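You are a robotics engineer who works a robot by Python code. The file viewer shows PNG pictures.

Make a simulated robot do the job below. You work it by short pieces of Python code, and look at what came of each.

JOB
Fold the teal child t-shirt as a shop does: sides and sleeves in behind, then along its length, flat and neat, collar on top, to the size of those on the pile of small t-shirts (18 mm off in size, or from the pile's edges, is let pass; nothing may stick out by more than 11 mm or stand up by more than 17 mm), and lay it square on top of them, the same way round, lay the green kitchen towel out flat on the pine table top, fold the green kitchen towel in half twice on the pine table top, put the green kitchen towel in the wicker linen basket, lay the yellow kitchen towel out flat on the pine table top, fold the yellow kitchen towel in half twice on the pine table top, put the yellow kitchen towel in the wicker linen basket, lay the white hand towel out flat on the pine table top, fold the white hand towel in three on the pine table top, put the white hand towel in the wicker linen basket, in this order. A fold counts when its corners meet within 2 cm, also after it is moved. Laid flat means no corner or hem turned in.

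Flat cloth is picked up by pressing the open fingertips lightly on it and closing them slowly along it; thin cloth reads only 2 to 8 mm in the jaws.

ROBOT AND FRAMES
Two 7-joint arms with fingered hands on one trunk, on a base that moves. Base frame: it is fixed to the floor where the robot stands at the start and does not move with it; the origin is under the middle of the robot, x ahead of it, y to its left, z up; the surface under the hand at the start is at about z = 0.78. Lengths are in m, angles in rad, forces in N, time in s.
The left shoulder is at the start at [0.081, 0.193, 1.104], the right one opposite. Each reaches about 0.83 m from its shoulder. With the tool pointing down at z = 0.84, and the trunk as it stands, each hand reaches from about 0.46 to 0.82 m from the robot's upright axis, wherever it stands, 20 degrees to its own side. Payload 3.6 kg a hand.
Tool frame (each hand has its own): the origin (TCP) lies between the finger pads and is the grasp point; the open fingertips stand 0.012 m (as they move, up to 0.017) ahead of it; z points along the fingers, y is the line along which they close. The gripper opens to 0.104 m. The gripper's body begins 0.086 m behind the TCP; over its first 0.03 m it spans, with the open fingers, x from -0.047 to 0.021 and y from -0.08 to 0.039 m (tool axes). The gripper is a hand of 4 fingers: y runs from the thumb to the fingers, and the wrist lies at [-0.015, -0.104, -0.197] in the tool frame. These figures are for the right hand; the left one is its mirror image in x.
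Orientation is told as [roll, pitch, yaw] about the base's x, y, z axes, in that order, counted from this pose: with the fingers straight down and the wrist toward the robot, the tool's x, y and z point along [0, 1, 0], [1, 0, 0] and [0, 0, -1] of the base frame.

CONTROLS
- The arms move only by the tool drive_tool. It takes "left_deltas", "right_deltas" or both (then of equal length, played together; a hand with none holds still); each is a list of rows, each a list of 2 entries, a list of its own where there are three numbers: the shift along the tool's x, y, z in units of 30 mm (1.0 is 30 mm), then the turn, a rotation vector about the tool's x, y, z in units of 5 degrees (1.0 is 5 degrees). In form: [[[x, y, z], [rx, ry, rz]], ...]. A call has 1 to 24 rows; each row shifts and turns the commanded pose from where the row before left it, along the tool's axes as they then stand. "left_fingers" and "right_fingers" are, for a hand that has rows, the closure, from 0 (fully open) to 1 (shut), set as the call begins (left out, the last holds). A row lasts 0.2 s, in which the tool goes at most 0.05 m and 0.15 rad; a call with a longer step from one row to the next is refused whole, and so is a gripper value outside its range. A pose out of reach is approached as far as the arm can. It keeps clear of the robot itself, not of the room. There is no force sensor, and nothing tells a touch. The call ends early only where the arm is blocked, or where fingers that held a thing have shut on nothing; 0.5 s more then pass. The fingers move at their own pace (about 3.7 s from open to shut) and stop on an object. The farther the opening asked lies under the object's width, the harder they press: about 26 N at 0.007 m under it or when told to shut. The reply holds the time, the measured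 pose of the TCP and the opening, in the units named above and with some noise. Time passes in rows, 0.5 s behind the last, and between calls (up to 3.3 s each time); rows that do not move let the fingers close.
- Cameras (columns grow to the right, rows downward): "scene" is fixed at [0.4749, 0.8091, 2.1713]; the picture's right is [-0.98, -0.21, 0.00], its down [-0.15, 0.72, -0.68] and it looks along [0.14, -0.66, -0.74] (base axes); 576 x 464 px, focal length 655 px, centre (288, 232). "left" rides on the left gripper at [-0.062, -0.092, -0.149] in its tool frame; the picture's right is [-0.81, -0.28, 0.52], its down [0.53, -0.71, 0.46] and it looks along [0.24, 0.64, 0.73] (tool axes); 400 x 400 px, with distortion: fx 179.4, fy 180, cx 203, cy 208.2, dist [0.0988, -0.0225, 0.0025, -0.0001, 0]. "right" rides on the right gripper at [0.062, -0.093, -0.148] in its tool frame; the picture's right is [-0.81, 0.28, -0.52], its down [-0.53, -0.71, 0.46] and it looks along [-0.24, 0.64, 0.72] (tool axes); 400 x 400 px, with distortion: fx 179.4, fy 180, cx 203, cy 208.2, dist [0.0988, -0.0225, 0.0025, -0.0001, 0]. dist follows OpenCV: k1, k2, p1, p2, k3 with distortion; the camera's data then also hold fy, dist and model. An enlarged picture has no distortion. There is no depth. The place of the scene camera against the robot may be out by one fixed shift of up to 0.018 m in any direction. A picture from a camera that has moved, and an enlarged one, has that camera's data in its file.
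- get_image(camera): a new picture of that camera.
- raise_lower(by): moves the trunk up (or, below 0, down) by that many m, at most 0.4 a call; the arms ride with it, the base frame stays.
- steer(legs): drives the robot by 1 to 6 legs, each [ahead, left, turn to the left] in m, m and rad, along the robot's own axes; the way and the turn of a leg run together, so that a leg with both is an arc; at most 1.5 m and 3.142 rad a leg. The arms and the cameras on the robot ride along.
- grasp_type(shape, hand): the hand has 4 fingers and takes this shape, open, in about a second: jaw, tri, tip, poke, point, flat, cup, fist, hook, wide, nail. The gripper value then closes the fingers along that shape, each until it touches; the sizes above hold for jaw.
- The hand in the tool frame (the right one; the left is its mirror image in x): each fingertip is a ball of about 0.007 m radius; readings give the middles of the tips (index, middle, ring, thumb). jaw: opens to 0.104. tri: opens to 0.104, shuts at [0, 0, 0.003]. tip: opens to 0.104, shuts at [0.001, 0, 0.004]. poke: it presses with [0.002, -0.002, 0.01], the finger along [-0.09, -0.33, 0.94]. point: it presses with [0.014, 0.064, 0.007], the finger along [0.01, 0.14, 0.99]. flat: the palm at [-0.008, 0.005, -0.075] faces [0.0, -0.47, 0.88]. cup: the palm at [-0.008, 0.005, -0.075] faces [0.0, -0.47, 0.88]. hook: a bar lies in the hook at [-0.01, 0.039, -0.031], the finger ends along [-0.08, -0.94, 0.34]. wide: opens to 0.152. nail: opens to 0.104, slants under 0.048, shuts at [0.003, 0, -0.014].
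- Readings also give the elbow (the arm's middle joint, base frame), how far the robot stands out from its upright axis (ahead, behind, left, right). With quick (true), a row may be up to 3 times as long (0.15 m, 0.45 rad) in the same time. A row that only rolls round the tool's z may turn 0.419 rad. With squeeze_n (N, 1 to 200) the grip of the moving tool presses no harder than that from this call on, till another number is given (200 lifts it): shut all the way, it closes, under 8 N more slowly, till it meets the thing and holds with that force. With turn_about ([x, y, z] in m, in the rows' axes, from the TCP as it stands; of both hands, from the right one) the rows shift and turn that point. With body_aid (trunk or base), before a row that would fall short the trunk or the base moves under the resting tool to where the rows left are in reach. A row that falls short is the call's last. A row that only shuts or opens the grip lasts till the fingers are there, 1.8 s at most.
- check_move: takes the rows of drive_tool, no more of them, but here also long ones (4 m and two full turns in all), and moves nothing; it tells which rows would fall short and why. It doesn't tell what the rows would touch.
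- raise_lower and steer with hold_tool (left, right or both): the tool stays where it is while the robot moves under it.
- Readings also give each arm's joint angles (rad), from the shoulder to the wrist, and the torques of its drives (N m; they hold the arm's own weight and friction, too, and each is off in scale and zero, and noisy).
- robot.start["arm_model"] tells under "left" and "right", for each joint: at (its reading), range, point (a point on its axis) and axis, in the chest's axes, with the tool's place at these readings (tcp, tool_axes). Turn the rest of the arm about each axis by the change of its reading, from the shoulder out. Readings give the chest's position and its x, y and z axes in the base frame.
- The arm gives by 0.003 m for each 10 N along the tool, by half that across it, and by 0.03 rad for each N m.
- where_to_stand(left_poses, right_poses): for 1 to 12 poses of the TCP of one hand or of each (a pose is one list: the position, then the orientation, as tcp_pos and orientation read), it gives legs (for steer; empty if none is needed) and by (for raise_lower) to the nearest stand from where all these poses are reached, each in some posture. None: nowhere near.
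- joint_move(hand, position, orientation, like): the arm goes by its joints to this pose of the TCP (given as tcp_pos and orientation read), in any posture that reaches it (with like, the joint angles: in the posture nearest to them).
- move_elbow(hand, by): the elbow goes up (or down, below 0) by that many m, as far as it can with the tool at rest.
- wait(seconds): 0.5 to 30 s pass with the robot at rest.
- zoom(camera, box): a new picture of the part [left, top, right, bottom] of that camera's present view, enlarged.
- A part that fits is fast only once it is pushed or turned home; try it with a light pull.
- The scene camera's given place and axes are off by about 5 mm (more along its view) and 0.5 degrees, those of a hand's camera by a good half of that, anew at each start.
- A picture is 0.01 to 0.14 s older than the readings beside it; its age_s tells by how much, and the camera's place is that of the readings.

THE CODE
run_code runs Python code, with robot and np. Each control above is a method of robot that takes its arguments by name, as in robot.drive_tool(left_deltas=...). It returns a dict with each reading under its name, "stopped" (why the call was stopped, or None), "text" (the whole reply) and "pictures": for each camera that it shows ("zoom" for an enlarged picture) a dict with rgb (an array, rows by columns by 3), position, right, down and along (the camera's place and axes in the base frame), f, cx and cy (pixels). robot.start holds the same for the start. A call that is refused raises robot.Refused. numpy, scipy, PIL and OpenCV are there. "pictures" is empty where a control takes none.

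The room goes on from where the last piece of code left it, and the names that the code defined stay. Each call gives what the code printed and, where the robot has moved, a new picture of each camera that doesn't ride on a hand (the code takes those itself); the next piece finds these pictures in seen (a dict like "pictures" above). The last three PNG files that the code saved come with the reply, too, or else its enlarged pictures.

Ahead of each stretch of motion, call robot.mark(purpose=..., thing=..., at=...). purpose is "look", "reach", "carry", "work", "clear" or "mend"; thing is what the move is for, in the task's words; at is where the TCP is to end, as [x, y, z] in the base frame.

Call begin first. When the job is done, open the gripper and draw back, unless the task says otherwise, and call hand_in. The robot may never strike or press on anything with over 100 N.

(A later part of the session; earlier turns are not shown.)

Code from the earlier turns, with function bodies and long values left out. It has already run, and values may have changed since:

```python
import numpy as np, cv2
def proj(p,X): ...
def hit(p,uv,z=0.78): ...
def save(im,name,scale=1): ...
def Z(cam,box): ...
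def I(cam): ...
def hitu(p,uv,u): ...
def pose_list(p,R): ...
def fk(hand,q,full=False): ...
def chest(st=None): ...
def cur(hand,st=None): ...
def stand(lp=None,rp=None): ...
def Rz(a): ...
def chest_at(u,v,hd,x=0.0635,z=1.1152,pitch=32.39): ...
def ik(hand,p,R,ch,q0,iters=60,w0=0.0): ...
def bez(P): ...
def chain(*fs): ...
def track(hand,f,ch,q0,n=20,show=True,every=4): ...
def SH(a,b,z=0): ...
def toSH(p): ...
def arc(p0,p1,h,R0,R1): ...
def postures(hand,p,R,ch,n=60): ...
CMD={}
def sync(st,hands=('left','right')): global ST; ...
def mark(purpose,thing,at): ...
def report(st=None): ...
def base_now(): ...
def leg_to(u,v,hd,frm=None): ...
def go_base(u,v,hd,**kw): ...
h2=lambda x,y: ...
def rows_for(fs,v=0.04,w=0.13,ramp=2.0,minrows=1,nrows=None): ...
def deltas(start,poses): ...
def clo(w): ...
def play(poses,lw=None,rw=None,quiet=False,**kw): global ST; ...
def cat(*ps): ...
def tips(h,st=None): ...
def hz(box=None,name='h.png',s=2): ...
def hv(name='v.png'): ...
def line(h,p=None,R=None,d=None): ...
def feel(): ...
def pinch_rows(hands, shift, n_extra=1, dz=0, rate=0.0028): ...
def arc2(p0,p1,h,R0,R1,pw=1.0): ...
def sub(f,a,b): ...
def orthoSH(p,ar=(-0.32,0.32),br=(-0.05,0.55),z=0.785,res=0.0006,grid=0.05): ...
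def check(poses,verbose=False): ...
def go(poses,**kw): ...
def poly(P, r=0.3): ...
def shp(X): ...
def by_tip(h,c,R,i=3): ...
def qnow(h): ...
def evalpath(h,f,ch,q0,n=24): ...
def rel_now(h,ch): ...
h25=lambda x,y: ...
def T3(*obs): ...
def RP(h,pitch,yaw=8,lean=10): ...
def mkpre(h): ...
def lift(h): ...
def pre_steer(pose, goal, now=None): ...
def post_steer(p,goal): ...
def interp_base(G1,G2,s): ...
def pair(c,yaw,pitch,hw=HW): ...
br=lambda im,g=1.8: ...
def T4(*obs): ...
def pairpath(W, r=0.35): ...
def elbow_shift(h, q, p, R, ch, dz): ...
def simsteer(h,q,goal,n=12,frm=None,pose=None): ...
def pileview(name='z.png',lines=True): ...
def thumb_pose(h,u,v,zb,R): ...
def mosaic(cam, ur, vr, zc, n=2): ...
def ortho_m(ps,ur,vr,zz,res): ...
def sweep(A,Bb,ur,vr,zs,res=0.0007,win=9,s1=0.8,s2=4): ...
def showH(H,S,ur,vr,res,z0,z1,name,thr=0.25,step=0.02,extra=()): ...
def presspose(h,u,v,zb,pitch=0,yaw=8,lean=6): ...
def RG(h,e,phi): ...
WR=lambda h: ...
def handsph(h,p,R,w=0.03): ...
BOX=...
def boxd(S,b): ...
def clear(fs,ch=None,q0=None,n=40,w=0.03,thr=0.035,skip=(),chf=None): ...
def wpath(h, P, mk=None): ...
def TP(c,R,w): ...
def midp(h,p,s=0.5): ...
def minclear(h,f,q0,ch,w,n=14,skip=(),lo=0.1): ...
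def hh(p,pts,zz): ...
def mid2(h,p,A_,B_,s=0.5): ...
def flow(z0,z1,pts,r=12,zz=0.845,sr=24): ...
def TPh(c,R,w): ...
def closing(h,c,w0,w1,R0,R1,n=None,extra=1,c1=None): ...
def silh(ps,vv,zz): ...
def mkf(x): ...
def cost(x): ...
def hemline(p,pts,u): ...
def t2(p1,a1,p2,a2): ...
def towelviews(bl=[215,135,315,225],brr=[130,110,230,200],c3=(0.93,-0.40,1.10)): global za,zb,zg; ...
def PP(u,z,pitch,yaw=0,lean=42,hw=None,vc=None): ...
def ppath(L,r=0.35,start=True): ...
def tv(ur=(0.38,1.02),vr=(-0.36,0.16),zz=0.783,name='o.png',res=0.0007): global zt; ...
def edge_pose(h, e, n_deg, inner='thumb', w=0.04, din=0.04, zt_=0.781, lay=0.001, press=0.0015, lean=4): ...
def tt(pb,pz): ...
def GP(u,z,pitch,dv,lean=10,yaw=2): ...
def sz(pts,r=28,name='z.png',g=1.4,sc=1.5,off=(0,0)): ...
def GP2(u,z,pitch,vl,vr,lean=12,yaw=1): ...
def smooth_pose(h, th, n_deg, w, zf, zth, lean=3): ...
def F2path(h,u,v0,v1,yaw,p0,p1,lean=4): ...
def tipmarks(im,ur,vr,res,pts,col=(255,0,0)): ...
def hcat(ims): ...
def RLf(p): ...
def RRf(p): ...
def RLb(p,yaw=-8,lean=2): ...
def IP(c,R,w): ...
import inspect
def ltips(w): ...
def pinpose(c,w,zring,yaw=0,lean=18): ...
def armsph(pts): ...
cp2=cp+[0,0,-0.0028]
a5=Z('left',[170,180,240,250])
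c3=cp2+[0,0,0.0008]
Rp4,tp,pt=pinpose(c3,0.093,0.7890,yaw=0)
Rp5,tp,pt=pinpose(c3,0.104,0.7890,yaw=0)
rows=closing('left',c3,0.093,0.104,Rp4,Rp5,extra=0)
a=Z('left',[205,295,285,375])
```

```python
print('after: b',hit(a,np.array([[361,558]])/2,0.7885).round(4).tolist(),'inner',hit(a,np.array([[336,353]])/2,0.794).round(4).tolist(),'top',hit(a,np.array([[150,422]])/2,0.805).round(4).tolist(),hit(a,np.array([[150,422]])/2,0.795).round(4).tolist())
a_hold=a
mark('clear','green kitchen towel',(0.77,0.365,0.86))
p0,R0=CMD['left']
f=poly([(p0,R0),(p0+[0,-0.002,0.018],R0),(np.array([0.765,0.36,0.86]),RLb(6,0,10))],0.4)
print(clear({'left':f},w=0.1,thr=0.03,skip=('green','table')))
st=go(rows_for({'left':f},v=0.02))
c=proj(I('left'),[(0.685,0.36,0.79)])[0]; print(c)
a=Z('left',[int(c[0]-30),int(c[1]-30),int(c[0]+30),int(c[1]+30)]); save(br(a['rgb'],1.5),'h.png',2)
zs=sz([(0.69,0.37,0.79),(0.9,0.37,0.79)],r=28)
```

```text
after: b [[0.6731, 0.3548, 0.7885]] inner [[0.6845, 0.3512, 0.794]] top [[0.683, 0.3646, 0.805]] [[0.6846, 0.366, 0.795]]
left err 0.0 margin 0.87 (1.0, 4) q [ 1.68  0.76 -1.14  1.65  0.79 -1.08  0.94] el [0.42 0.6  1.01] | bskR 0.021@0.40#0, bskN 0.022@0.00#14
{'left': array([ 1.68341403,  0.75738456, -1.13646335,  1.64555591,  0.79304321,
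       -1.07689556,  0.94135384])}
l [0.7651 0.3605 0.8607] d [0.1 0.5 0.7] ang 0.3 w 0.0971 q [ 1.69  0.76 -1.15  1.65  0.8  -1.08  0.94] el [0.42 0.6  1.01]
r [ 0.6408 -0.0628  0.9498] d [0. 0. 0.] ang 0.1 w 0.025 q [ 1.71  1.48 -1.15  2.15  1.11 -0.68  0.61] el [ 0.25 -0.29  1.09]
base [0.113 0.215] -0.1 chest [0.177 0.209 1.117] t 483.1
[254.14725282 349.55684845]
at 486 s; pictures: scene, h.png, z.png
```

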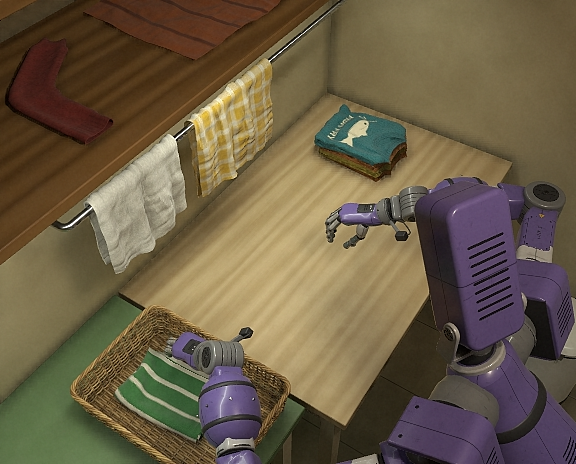

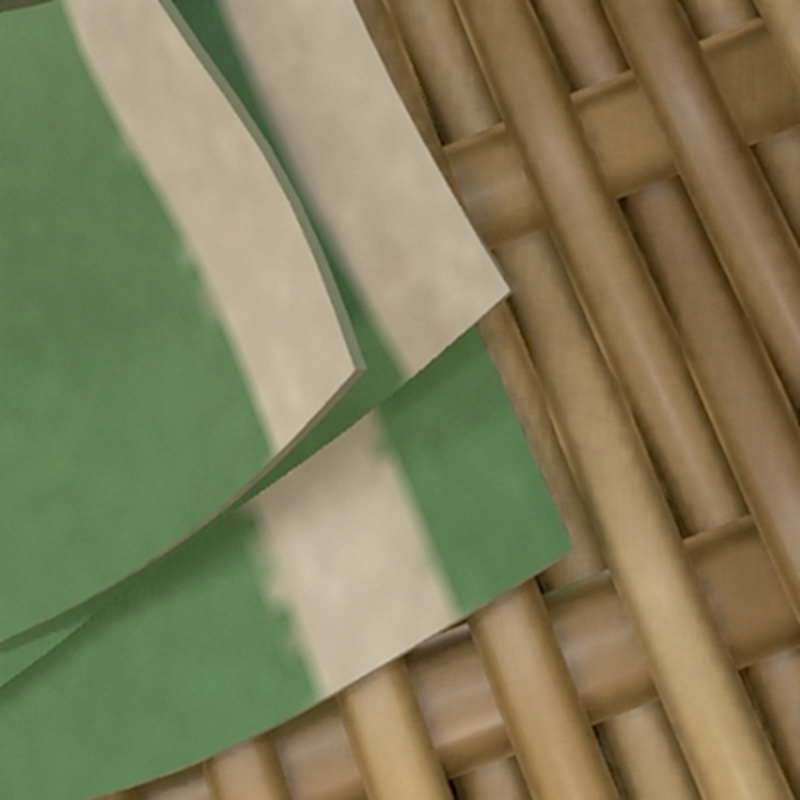

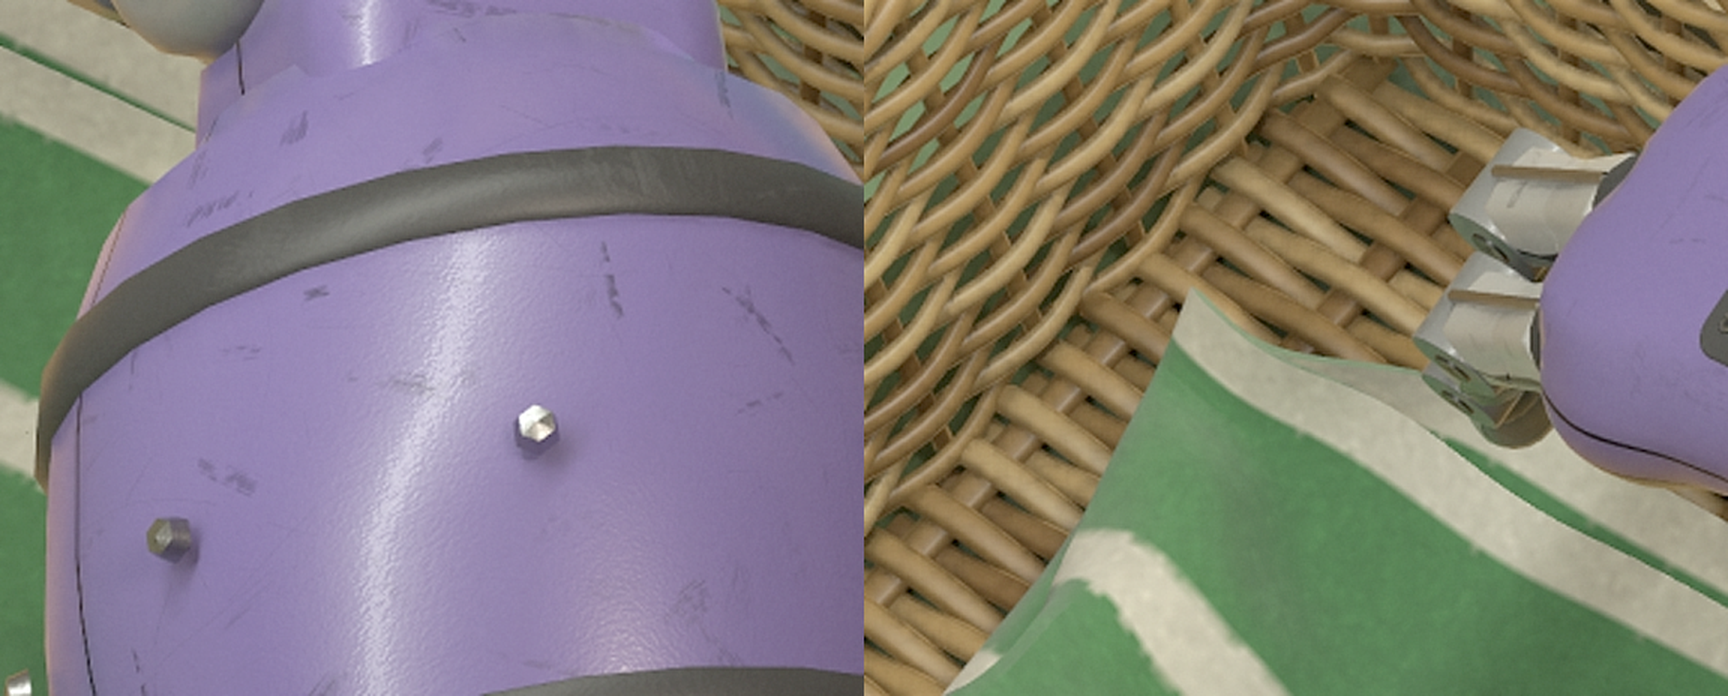

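```python
print('b',hit(a,np.array([[573,548]])/2,0.7885).round(4).tolist(),'inner',hit(a,np.array([[512,291]])/2,0.794).round(4).tolist(),'top',hit(a,np.array([[365,370]])/2,0.80).round(4).tolist(),hit(a,np.array([[365,370]])/2,0.795).round(4).tolist())
a3=Z('left',[175,170,245,240]); save(br(a3['rgb'],1.5),'h.png',2)
```

```text
b [[0.6751, 0.352, 0.7885]] inner [[0.6884, 0.3487, 0.794]] top [[0.6865, 0.3594, 0.8]] [[0.6872, 0.3602, 0.795]]
at 488 s; pictures: h.png
```

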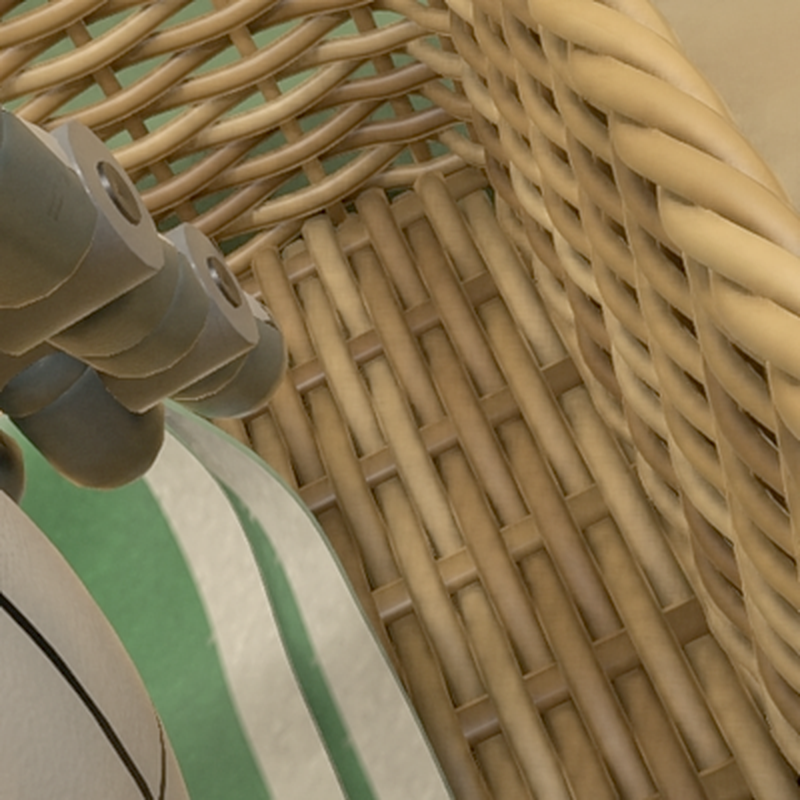

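```python
import linecache
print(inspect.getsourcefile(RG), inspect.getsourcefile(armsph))
ks=[k for k in linecache.cache if not k.startswith('/')]
print(len(ks), ks[:3], ks[-3:])
```

```text
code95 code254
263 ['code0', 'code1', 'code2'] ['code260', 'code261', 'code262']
at 488 s; pictures: none, as the robot has not moved
```

```python
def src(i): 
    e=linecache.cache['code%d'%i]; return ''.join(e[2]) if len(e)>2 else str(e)
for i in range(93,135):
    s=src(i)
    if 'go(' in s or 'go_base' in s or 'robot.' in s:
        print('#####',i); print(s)
```

```text
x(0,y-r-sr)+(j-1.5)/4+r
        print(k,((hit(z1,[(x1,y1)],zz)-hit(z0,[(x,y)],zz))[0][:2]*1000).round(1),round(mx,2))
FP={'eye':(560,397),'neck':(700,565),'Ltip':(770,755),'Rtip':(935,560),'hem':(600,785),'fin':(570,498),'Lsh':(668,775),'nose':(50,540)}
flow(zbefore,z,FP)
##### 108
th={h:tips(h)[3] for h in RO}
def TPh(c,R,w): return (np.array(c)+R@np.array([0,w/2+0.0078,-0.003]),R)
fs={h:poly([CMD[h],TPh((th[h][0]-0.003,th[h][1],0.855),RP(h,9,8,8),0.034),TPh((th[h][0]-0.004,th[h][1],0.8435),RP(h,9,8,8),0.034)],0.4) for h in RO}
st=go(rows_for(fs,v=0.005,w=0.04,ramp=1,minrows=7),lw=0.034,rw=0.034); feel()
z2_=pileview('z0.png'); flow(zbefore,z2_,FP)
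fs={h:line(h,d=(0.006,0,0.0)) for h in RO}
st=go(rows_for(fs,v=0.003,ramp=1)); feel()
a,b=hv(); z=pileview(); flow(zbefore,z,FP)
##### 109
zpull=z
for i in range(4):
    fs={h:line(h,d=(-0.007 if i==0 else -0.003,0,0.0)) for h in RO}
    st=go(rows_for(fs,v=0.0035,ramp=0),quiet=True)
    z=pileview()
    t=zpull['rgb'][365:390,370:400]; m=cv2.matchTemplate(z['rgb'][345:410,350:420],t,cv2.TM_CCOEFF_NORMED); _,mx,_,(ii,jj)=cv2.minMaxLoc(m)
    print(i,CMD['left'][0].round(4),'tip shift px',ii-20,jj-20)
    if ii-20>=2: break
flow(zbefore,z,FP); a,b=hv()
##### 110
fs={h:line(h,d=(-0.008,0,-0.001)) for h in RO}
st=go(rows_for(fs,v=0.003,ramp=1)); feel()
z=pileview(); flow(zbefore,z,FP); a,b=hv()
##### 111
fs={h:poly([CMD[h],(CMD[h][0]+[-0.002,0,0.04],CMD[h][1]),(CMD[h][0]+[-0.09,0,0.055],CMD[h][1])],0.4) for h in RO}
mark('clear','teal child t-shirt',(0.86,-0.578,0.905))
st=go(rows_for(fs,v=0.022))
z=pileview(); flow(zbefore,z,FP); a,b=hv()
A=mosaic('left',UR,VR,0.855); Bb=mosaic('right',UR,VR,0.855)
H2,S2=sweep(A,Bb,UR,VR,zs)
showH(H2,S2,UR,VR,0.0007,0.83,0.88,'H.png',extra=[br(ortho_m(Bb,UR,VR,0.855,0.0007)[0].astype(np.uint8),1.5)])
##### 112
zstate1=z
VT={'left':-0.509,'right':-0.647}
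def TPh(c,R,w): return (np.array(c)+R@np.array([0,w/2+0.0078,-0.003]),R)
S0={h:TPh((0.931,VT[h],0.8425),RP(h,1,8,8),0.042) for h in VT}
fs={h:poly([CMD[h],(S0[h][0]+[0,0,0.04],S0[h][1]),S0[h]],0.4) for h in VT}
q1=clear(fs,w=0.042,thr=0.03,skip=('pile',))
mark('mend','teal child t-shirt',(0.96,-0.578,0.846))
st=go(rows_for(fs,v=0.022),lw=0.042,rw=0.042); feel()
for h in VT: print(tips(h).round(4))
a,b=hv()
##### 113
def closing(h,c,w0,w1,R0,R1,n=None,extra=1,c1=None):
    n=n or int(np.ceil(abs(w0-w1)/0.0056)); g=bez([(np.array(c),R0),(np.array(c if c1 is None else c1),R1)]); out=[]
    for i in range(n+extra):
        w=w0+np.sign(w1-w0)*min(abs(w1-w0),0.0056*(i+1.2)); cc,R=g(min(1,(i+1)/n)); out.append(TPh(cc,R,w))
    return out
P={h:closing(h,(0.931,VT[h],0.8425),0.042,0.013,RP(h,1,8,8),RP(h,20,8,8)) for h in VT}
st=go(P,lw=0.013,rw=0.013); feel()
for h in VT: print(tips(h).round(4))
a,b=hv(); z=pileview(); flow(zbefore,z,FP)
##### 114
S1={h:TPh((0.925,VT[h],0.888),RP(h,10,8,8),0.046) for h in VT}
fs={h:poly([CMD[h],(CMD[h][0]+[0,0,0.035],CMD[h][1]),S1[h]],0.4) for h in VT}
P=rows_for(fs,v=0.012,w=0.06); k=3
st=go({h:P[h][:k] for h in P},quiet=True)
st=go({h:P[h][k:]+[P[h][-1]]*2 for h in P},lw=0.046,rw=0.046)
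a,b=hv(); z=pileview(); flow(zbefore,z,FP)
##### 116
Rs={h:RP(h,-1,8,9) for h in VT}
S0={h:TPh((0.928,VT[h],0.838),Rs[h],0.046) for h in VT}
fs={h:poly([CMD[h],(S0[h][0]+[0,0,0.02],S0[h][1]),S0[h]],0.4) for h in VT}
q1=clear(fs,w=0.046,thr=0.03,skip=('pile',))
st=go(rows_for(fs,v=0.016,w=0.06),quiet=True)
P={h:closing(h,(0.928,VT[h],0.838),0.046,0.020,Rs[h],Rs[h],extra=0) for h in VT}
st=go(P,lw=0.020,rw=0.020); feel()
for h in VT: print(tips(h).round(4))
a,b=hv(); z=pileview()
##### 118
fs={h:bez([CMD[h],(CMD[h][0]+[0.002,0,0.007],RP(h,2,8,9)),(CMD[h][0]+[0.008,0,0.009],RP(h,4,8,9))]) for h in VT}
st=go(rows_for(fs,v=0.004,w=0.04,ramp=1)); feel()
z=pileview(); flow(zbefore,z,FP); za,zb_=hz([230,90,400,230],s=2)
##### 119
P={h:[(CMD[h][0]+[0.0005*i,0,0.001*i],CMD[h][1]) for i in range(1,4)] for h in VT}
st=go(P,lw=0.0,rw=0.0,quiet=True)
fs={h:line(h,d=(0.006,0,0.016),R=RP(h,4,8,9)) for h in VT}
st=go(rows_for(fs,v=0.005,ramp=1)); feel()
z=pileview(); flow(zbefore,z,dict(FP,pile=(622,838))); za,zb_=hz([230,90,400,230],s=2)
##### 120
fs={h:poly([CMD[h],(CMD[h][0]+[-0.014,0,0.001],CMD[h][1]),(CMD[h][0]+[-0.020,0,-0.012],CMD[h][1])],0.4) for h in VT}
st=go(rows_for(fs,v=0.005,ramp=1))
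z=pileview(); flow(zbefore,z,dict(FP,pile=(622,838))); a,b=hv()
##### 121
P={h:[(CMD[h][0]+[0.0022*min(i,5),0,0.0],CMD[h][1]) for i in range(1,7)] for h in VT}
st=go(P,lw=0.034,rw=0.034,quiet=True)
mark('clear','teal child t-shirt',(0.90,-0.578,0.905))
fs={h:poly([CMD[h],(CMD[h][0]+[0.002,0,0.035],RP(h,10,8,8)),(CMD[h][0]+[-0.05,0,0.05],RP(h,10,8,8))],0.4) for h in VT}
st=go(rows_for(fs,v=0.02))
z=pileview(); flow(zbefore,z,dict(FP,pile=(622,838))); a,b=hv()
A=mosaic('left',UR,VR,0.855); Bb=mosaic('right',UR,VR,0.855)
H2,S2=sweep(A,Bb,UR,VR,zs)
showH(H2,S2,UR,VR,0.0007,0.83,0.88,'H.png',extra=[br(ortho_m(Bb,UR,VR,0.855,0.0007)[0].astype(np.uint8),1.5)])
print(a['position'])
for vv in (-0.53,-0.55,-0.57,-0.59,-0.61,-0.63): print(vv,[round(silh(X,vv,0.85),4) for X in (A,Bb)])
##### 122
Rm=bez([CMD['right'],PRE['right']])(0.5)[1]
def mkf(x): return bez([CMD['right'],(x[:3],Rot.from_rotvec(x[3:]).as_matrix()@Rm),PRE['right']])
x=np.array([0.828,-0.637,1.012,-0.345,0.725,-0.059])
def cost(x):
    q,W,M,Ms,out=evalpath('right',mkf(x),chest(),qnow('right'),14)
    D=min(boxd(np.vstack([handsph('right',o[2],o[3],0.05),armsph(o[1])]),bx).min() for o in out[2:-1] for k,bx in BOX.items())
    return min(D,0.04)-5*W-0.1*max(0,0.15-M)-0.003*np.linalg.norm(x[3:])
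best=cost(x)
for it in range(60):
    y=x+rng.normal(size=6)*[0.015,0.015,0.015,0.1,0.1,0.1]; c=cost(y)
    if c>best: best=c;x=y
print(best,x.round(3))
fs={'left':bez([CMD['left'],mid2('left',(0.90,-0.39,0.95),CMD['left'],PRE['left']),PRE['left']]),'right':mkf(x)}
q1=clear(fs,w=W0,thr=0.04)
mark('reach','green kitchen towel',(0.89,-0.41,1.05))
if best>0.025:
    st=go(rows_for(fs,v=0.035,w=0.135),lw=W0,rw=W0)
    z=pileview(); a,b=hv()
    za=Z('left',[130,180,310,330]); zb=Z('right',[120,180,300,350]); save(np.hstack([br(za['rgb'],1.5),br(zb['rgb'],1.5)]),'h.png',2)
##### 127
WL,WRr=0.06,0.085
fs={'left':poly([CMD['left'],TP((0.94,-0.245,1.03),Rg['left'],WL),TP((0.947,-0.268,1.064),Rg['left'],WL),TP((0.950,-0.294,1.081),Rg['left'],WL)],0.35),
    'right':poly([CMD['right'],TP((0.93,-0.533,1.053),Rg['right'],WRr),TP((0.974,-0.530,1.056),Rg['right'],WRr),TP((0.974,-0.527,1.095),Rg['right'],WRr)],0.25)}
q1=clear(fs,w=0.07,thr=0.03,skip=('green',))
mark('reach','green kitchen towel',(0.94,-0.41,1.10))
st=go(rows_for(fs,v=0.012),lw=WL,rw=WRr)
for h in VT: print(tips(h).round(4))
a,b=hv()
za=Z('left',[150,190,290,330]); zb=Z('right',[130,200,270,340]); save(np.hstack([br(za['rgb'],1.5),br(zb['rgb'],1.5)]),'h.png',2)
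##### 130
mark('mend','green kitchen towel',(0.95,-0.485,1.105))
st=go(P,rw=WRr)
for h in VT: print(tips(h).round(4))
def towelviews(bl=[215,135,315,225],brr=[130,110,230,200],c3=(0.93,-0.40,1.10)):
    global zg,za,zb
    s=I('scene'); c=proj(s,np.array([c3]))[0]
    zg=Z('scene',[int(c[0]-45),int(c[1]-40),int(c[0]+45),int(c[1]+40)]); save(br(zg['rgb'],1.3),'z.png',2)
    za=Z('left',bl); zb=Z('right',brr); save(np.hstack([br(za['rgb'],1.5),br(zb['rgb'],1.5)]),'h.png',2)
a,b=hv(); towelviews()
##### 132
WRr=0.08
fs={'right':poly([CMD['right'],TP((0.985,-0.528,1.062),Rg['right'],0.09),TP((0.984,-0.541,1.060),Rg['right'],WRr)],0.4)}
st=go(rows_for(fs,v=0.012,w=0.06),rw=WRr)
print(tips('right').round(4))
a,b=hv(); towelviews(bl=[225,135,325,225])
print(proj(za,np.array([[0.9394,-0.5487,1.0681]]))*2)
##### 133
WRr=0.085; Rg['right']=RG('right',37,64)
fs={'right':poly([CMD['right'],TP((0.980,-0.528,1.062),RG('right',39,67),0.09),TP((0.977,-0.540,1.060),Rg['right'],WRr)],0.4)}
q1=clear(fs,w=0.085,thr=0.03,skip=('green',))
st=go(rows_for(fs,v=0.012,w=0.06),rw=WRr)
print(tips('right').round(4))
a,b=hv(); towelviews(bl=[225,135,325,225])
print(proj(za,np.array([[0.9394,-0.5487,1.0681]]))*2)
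at 488 s; pictures: none, as the robot has not moved
```

```python
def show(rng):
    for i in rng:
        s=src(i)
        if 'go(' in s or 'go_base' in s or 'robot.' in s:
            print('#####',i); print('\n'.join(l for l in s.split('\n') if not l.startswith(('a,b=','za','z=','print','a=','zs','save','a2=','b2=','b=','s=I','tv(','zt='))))
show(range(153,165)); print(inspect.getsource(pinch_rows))
```

```text
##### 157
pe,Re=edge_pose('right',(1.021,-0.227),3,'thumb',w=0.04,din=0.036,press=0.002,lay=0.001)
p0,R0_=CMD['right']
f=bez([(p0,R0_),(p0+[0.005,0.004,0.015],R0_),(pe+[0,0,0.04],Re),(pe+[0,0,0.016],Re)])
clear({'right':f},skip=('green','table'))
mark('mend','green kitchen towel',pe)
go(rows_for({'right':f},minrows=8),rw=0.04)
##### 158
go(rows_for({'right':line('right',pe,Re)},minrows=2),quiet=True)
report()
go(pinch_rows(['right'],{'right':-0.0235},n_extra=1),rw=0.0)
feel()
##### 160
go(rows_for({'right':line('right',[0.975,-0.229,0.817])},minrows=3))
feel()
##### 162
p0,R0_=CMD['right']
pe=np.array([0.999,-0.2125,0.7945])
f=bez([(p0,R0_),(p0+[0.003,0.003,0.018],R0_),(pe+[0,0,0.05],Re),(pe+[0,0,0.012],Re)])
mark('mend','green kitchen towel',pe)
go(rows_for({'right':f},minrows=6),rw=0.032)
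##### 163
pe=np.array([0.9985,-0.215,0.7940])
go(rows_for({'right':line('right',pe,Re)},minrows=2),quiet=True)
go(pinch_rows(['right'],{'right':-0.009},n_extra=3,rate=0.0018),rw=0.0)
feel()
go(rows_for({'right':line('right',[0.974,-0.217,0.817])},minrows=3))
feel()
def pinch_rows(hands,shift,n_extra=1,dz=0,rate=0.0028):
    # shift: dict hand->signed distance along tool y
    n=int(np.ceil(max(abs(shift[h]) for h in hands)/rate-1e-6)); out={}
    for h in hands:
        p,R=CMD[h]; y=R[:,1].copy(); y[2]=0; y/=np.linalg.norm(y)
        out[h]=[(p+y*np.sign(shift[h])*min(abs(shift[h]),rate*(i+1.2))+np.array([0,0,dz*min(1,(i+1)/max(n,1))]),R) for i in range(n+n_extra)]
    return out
at 488 s; pictures: none, as the robot has not moved
```

```python
zs=sz([(0.94,0.09,1.09),(0.94,-0.185,1.09)],r=22,g=1.2,sc=1.6)
b=I('right'); a=I('left'); save(br(np.hstack([a['rgb'],b['rgb']]),1.3),'v.png',2)
zy=Z('scene',[180,50,290,205]); save(br(zy['rgb'],1.2),'y.png',2)
print(CMD['right'][1].round(2))
```

```text
[[-0.3   0.91  0.3 ]
 [ 0.95  0.26  0.17]
 [ 0.07  0.33 -0.94]]
at 494 s; pictures: z.png, v.png, y.png
```

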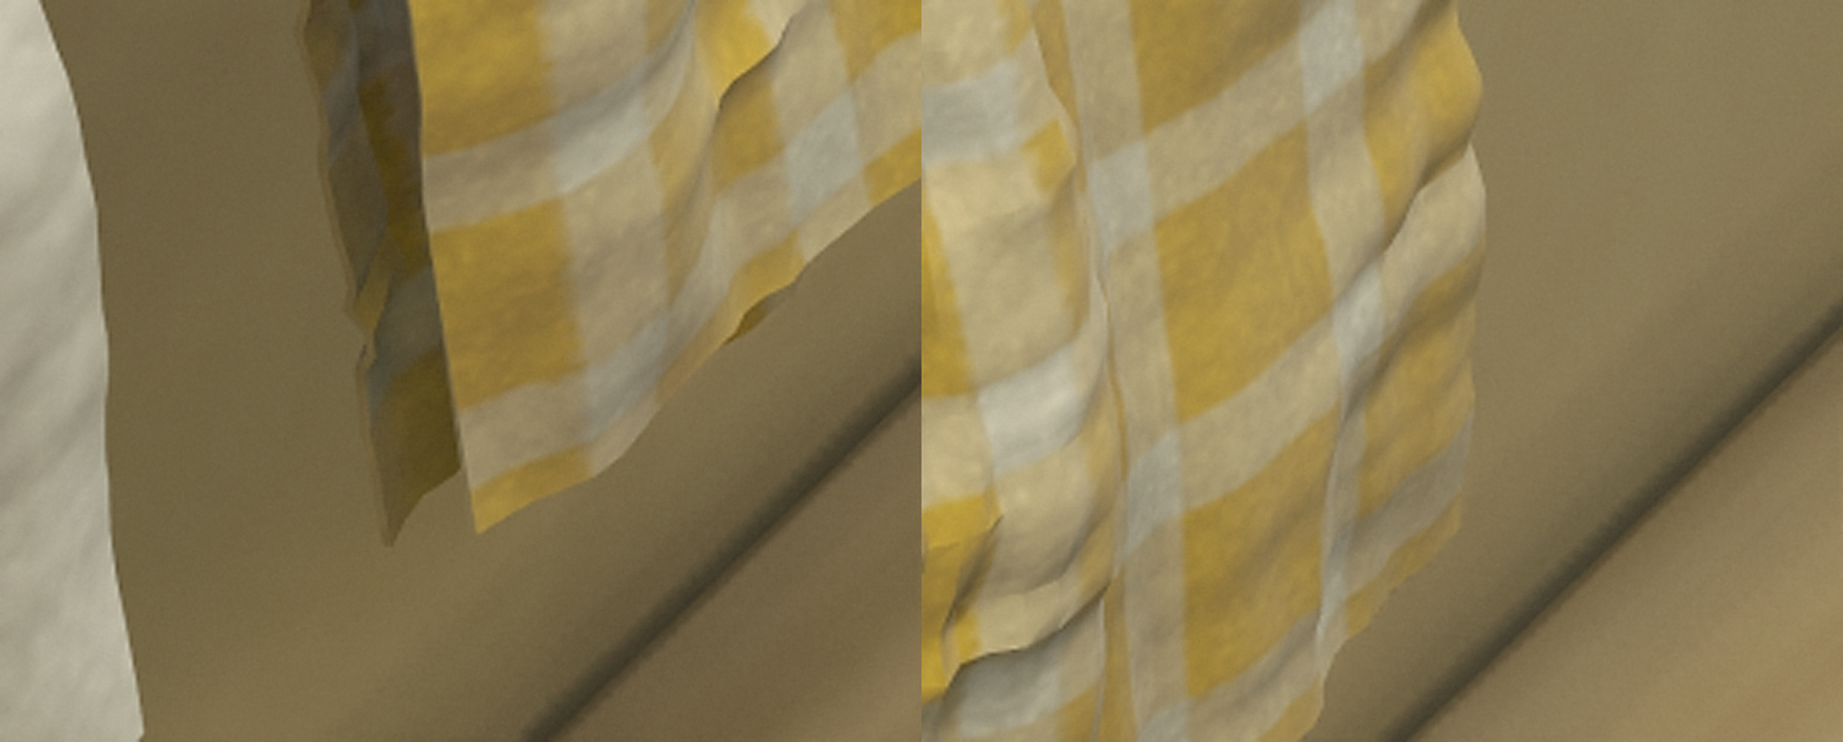

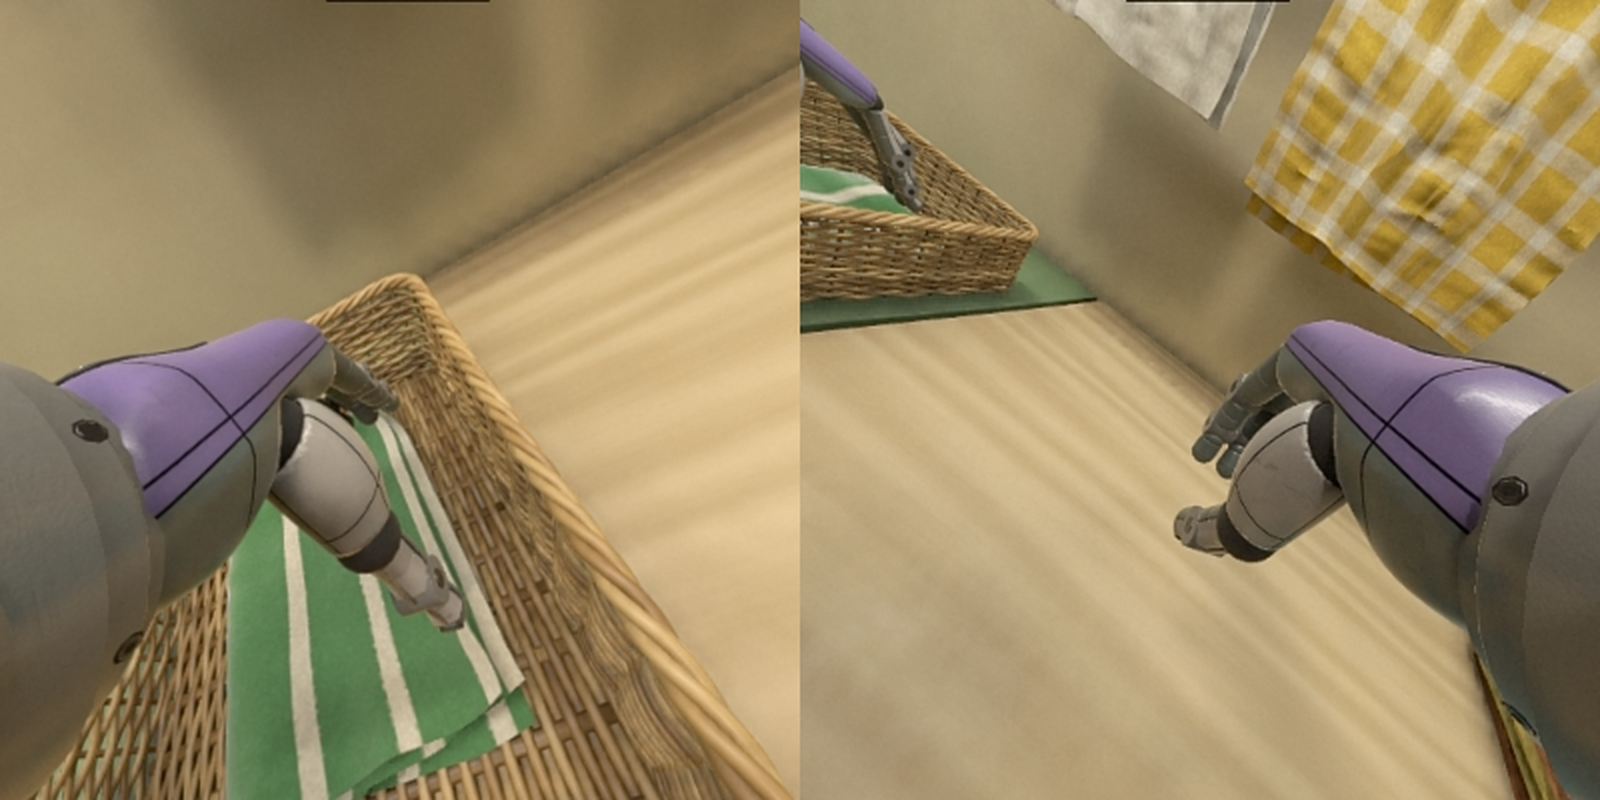

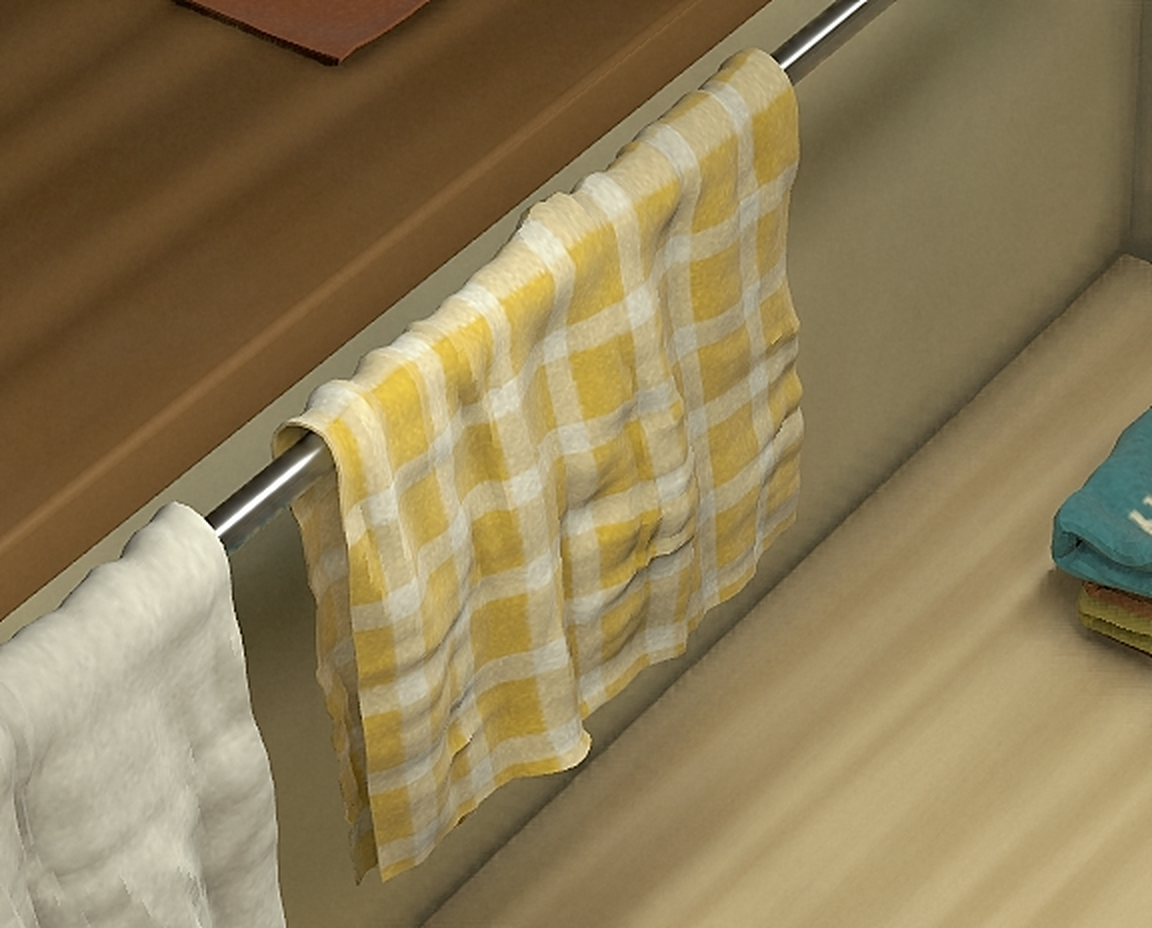

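```python
b1=Z('right',[212,72,272,132]); b2=Z('right',[300,130,360,190]); save(br(np.hstack([b1['rgb'],b2['rgb']]),1.3),'h.png',2)
```

```text
at 496 s; pictures: h.png
```

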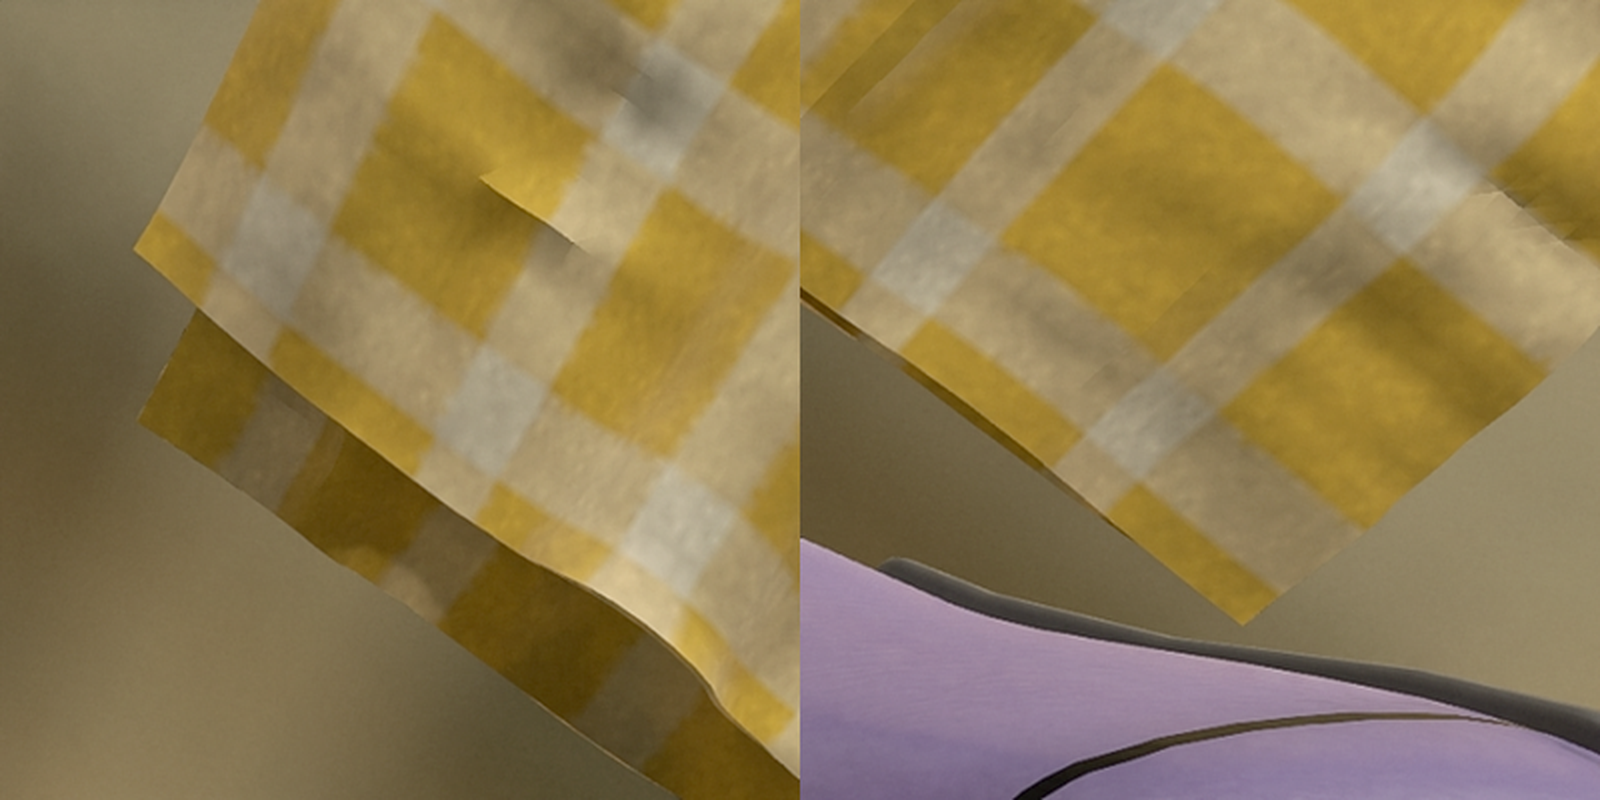

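```python
print('FL',T4((b1,(133/2,249/2)),(zs[0],(479/1.6,534/1.6))))
print('BL',T4((b1,(137/2,418/2)),(zs[0],(390/1.6,548/1.6))))
print('FR',T4((b2,((1244-800)/2,626/2)),(zs[1],((1460-922)/1.6,527/1.6))))
print(hitu(zs[0],np.array([[421,160],[440,330]])/1.6,0.94).round(4))
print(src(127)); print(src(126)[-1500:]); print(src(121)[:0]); 
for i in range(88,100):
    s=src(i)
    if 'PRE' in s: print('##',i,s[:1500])
```

```text
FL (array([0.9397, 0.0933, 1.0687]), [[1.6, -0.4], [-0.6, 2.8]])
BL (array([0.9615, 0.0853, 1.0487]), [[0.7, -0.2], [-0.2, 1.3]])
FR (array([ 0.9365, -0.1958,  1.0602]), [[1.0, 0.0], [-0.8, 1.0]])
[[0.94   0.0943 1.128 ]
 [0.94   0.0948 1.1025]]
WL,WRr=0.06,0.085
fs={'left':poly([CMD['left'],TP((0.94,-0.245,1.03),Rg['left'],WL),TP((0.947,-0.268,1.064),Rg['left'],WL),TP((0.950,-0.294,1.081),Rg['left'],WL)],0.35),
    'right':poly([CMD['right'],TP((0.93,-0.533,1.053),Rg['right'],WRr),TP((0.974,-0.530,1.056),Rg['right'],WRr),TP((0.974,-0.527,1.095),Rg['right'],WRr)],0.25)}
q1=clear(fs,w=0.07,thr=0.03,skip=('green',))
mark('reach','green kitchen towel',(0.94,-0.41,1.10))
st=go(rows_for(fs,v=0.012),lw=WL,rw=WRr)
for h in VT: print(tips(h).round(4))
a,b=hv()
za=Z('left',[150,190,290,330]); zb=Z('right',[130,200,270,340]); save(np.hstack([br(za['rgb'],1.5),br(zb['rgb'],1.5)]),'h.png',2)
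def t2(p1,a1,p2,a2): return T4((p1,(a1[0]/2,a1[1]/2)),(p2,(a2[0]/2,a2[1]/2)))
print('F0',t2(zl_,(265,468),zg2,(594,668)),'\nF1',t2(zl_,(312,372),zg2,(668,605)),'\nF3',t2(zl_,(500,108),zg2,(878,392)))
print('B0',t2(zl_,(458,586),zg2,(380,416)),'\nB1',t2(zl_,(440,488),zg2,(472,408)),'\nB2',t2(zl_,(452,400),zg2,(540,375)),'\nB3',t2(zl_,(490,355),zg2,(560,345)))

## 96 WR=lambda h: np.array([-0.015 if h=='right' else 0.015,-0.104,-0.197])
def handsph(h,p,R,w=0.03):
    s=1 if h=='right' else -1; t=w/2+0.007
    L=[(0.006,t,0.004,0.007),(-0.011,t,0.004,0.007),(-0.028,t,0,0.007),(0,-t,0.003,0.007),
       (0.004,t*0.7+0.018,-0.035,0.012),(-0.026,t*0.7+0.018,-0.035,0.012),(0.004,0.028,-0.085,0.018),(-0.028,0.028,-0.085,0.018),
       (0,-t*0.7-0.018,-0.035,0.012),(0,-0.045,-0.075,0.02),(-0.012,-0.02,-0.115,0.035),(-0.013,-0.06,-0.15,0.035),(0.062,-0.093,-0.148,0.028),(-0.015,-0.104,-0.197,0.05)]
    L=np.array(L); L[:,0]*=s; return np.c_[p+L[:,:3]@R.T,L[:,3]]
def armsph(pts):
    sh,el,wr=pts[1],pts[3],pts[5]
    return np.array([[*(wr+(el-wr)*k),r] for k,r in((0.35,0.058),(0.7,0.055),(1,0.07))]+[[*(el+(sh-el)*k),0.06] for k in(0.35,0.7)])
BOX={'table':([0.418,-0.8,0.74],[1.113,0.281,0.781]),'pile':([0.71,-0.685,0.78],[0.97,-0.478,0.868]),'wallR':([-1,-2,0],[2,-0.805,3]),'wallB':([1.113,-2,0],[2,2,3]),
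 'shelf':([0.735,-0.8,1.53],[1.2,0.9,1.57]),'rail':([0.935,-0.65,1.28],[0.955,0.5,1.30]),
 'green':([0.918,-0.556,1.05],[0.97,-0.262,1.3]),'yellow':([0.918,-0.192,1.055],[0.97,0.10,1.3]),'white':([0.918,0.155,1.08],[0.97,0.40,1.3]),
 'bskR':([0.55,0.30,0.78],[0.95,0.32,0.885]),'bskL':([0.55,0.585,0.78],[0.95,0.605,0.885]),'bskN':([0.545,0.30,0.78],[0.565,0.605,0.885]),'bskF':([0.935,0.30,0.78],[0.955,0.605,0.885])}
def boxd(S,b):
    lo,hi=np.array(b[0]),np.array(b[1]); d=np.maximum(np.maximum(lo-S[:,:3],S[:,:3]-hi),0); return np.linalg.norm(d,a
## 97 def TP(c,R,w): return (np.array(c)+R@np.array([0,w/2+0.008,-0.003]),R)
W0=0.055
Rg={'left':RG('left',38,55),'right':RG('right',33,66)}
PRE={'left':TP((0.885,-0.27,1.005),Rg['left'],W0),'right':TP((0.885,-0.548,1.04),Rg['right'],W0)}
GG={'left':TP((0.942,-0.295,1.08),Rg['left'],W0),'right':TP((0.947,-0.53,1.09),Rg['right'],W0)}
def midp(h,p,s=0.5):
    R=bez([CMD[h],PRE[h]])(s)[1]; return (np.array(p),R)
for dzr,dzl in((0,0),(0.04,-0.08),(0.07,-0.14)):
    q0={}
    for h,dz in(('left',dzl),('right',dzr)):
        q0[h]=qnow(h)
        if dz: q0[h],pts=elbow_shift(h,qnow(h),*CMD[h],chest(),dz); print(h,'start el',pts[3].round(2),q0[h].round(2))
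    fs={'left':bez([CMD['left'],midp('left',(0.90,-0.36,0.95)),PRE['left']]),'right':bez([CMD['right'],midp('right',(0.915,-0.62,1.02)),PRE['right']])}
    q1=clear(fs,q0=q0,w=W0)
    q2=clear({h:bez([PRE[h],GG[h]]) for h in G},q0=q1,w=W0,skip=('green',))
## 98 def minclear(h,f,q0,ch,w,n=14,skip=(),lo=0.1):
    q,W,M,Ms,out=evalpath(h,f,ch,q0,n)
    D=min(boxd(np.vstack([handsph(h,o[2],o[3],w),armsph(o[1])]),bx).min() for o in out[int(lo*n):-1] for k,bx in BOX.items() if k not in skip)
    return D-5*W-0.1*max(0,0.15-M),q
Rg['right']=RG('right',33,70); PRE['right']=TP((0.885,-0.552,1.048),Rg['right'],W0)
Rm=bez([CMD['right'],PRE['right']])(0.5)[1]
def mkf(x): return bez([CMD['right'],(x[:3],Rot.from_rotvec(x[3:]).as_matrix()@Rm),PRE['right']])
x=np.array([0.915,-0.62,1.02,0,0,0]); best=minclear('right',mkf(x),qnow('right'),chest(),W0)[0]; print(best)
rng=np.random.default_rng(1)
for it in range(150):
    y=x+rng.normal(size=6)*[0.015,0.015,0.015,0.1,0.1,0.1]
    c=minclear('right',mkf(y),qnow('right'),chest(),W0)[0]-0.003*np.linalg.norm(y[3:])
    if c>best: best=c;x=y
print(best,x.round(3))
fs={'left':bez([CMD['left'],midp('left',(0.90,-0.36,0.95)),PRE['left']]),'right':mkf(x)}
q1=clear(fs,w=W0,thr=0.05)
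at 496 s; pictures: none, as the robot has not moved
```

```python
BOX.pop('green',None); BOX['yellow']=([0.918,-0.198,1.048],[0.97,0.097,1.3])
b0=base_now(); b1_=np.array([0.31,-0.05,0.0]); off=np.r_[b0[:2]-b1_[:2],0]
Rg={'left':RG('left',40,57),'right':RG('right',38,62)}
W0=0.065
PRE={'left':TP((0.885,0.125,1.02),Rg['left'],W0),'right':TP((0.885,-0.225,1.02),Rg['right'],W0)}
GG={'left':TP((0.951,0.066,1.094),Rg['left'],W0),'right':TP((0.949,-0.169,1.086),Rg['right'],W0)}
print(PRE['left'][0],PRE['right'][0])
Rmid=bez([CMD['left'],PRE['left']])(0.55)[1]
TR={'left':(np.array([0.83,0.10,1.02])+off,Rmid),'right':(PRE['right'][0]+off+[-0.02,0,0],Rg['right'])}
fs={'left':bez([CMD['left'],(CMD['left'][0]+[-0.02,0.02,0.14],CMD['left'][1]),TR['left']]),'right':bez([CMD['right'],TR['right']])}
q1=clear(fs,w=0.08,thr=0.05)
fb={h:(lambda s,h=h:(TR[h][0]-off*s,TR[h][1])) for h in TR}
q2=clear(fb,q0=q1,w=W0,thr=0.05,chf=lambda s:chest_at(*(b0+(b1_-b0)*s)))
ch1=chest_at(*b1_)
q3=clear({h:bez([fb[h](1),PRE[h]]) for h in TR},q0=q2,ch=ch1,w=W0,thr=0.05)
q4=clear({h:bez([PRE[h],GG[h]]) for h in TR},q0=q3,ch=ch1,w=W0,thr=0.05,skip=('yellow',))
```

```text
[0.85666897 0.10059767 1.03584706] [ 0.85770168 -0.19845202  1.03411581]
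left err 0.0 margin 0.08 (0.98, 4) q [ 1.18  1.35 -0.92  2.43 -0.74 -0.58  1.47] el [0.26 0.7  1.04] | bskR 0.026@0.00#0
right err 0.0 margin 0.21 (0.32, 4) q [ 1.49  1.19 -1.27  1.83 -2.6  -0.94  2.51] el [ 0.31 -0.26  1.03] | 
  arms apart 0.218@1.00 #0 #0
left err 0 margin 0.08 (1.0, 4) q [ 1.2   1.32 -0.93  2.43 -0.7  -0.59  1.42] el [0.46 0.44 1.03] | 
right err 0 margin 0.26 (0.0, 5) q [ 1.49  1.21 -1.27  1.83 -2.6  -0.95  2.52] el [ 0.5  -0.52  1.03] | 
  arms apart 0.226@0.35 #0 #0
left err 0.0 margin 0.08 (0.0, 4) q [ 1.35  1.09 -1.08  1.7  -2.68 -1.02  2.62] el [0.52 0.41 1.  ] | yellow 0.044@1.00#3, bskR -0.002@1.00#14, bskN 0.028@0.80#15
right err 0.0 margin 0.24 (1.0, 5) q [ 1.52  1.15 -1.27  1.75 -2.62 -0.96  2.56] el [ 0.52 -0.52  1.02] | pile 0.048@1.00#14, yellow 0.044@1.00#3
  arms apart 0.221@0.72 #0 #0
left err 0.0 margin 0.14 (1.0, 5) q [ 1.61  0.88 -1.1   1.57 -2.73 -0.83  2.76] el [0.59 0.37 1.01] | white 0.032@1.00#9, bskR -0.002@0.00#14, bskN 0.035@0.00#15
right err 0.0 margin 0.21 (1.0, 5) q [ 1.73  0.94 -1.27  1.62 -2.65 -0.79  2.7 ] el [ 0.58 -0.48  1.03] | pile 0.048@0.00#14
  arms apart 0.107@1.00 #0 #0
at 496 s; pictures: none, as the robot has not moved
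```

```python
Rg={'left':RG('left',39,62),'right':RG('right',38,62)}
PRE={'left':TP((0.895,0.128,1.062),Rg['left'],W0),'right':TP((0.895,-0.23,1.045),Rg['right'],W0)}
GG={'left':TP((0.951,0.066,1.094),Rg['left'],W0),'right':TP((0.949,-0.169,1.086),Rg['right'],W0)}
Rmid=bez([CMD['left'],PRE['left']])(0.8)[1]
TR={'left':(np.array([0.845,0.10,1.07])+off,Rmid),'right':(PRE['right'][0]+off+[-0.02,0,0],Rg['right'])}
fs={'left':bez([CMD['left'],(CMD['left'][0]+[0.0,0.02,0.16],CMD['left'][1]),TR['left']]),'right':bez([CMD['right'],TR['right']])}
q1=clear(fs,w=0.08,thr=0.05)
fb={h:(lambda s,h=h:(TR[h][0]-off*s,TR[h][1])) for h in TR}
q2=clear(fb,q0=q1,w=W0,thr=0.05,chf=lambda s:chest_at(*(b0+(b1_-b0)*s)))
q3=clear({h:bez([fb[h](1),PRE[h]]) for h in TR},q0=q2,ch=ch1,w=W0,thr=0.05)
q4=clear({'left':poly([PRE['left'],TP((0.951,0.118,1.068),Rg['left'],W0),GG['left']]),'right':bez([PRE['right'],GG['right']])},q0=q3,ch=ch1,w=W0,thr=0.05,skip=('yellow',))
P=rows_for(fs); print(len(P['left']),check(P))
```

```text
left err 0.0 margin 0.24 (0.82, 4) q [ 0.7   0.67  0.04  2.15 -1.    0.47  1.09] el [0.26 0.6  0.87] | bskR 0.026@0.00#0
right err 0.0 margin 0.22 (0.32, 4) q [ 1.52  1.19 -1.23  1.82 -2.61 -0.91  2.59] el [ 0.31 -0.26  1.03] | 
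  arms apart 0.215@1.00 #0 #0
left err 0 margin 0.36 (0.0, 4) q [ 0.72  0.67  0.    2.15 -1.01  0.45  1.1 ] el [0.46 0.34 0.87] | table 0.033@1.00#16, bskR -0.028@1.00#15, bskN -0.028@0.97#15
right err 0 margin 0.25 (0.0, 5) q [ 1.52  1.21 -1.23  1.82 -2.61 -0.93  2.6 ] el [ 0.51 -0.52  1.03] | yellow 0.047@1.00#3
  arms apart 0.225@0.05 #0 #0
left err 0.0 margin 0.36 (0.0, 4) q [ 0.96  0.46  0.07  1.74 -0.82  1.09  0.56] el [0.52 0.28 0.86] | table 0.001@0.62#16, yellow 0.031@1.00#3, white 0.033@1.00#3, bskR -0.041@0.55#15, bskN -0.042@1.00#16
right err 0.0 margin 0.22 (1.0, 5) q [ 1.56  1.16 -1.24  1.74 -2.64 -0.94  2.64] el [ 0.52 -0.52  1.03] | yellow 0.032@1.00#3
  arms apart 0.225@0.03 #0 #0
left err 0.0 margin 0.76 (1.0, 2) q [ 1.18  0.36 -0.1   1.6  -0.93  0.99  0.57] el [0.58 0.25 0.88] | table 0.007@0.00#16, white 0.016@0.45#8, bskR -0.046@0.17#16, bskN -0.047@0.15#16
right err 0.0 margin 0.19 (1.0, 5) q [ 1.71  0.94 -1.24  1.62 -2.67 -0.78  2.72] el [ 0.58 -0.48  1.03] | 
  arms apart 0.104@1.00 #0 #0
21 True
at 499 s; pictures: scene
```

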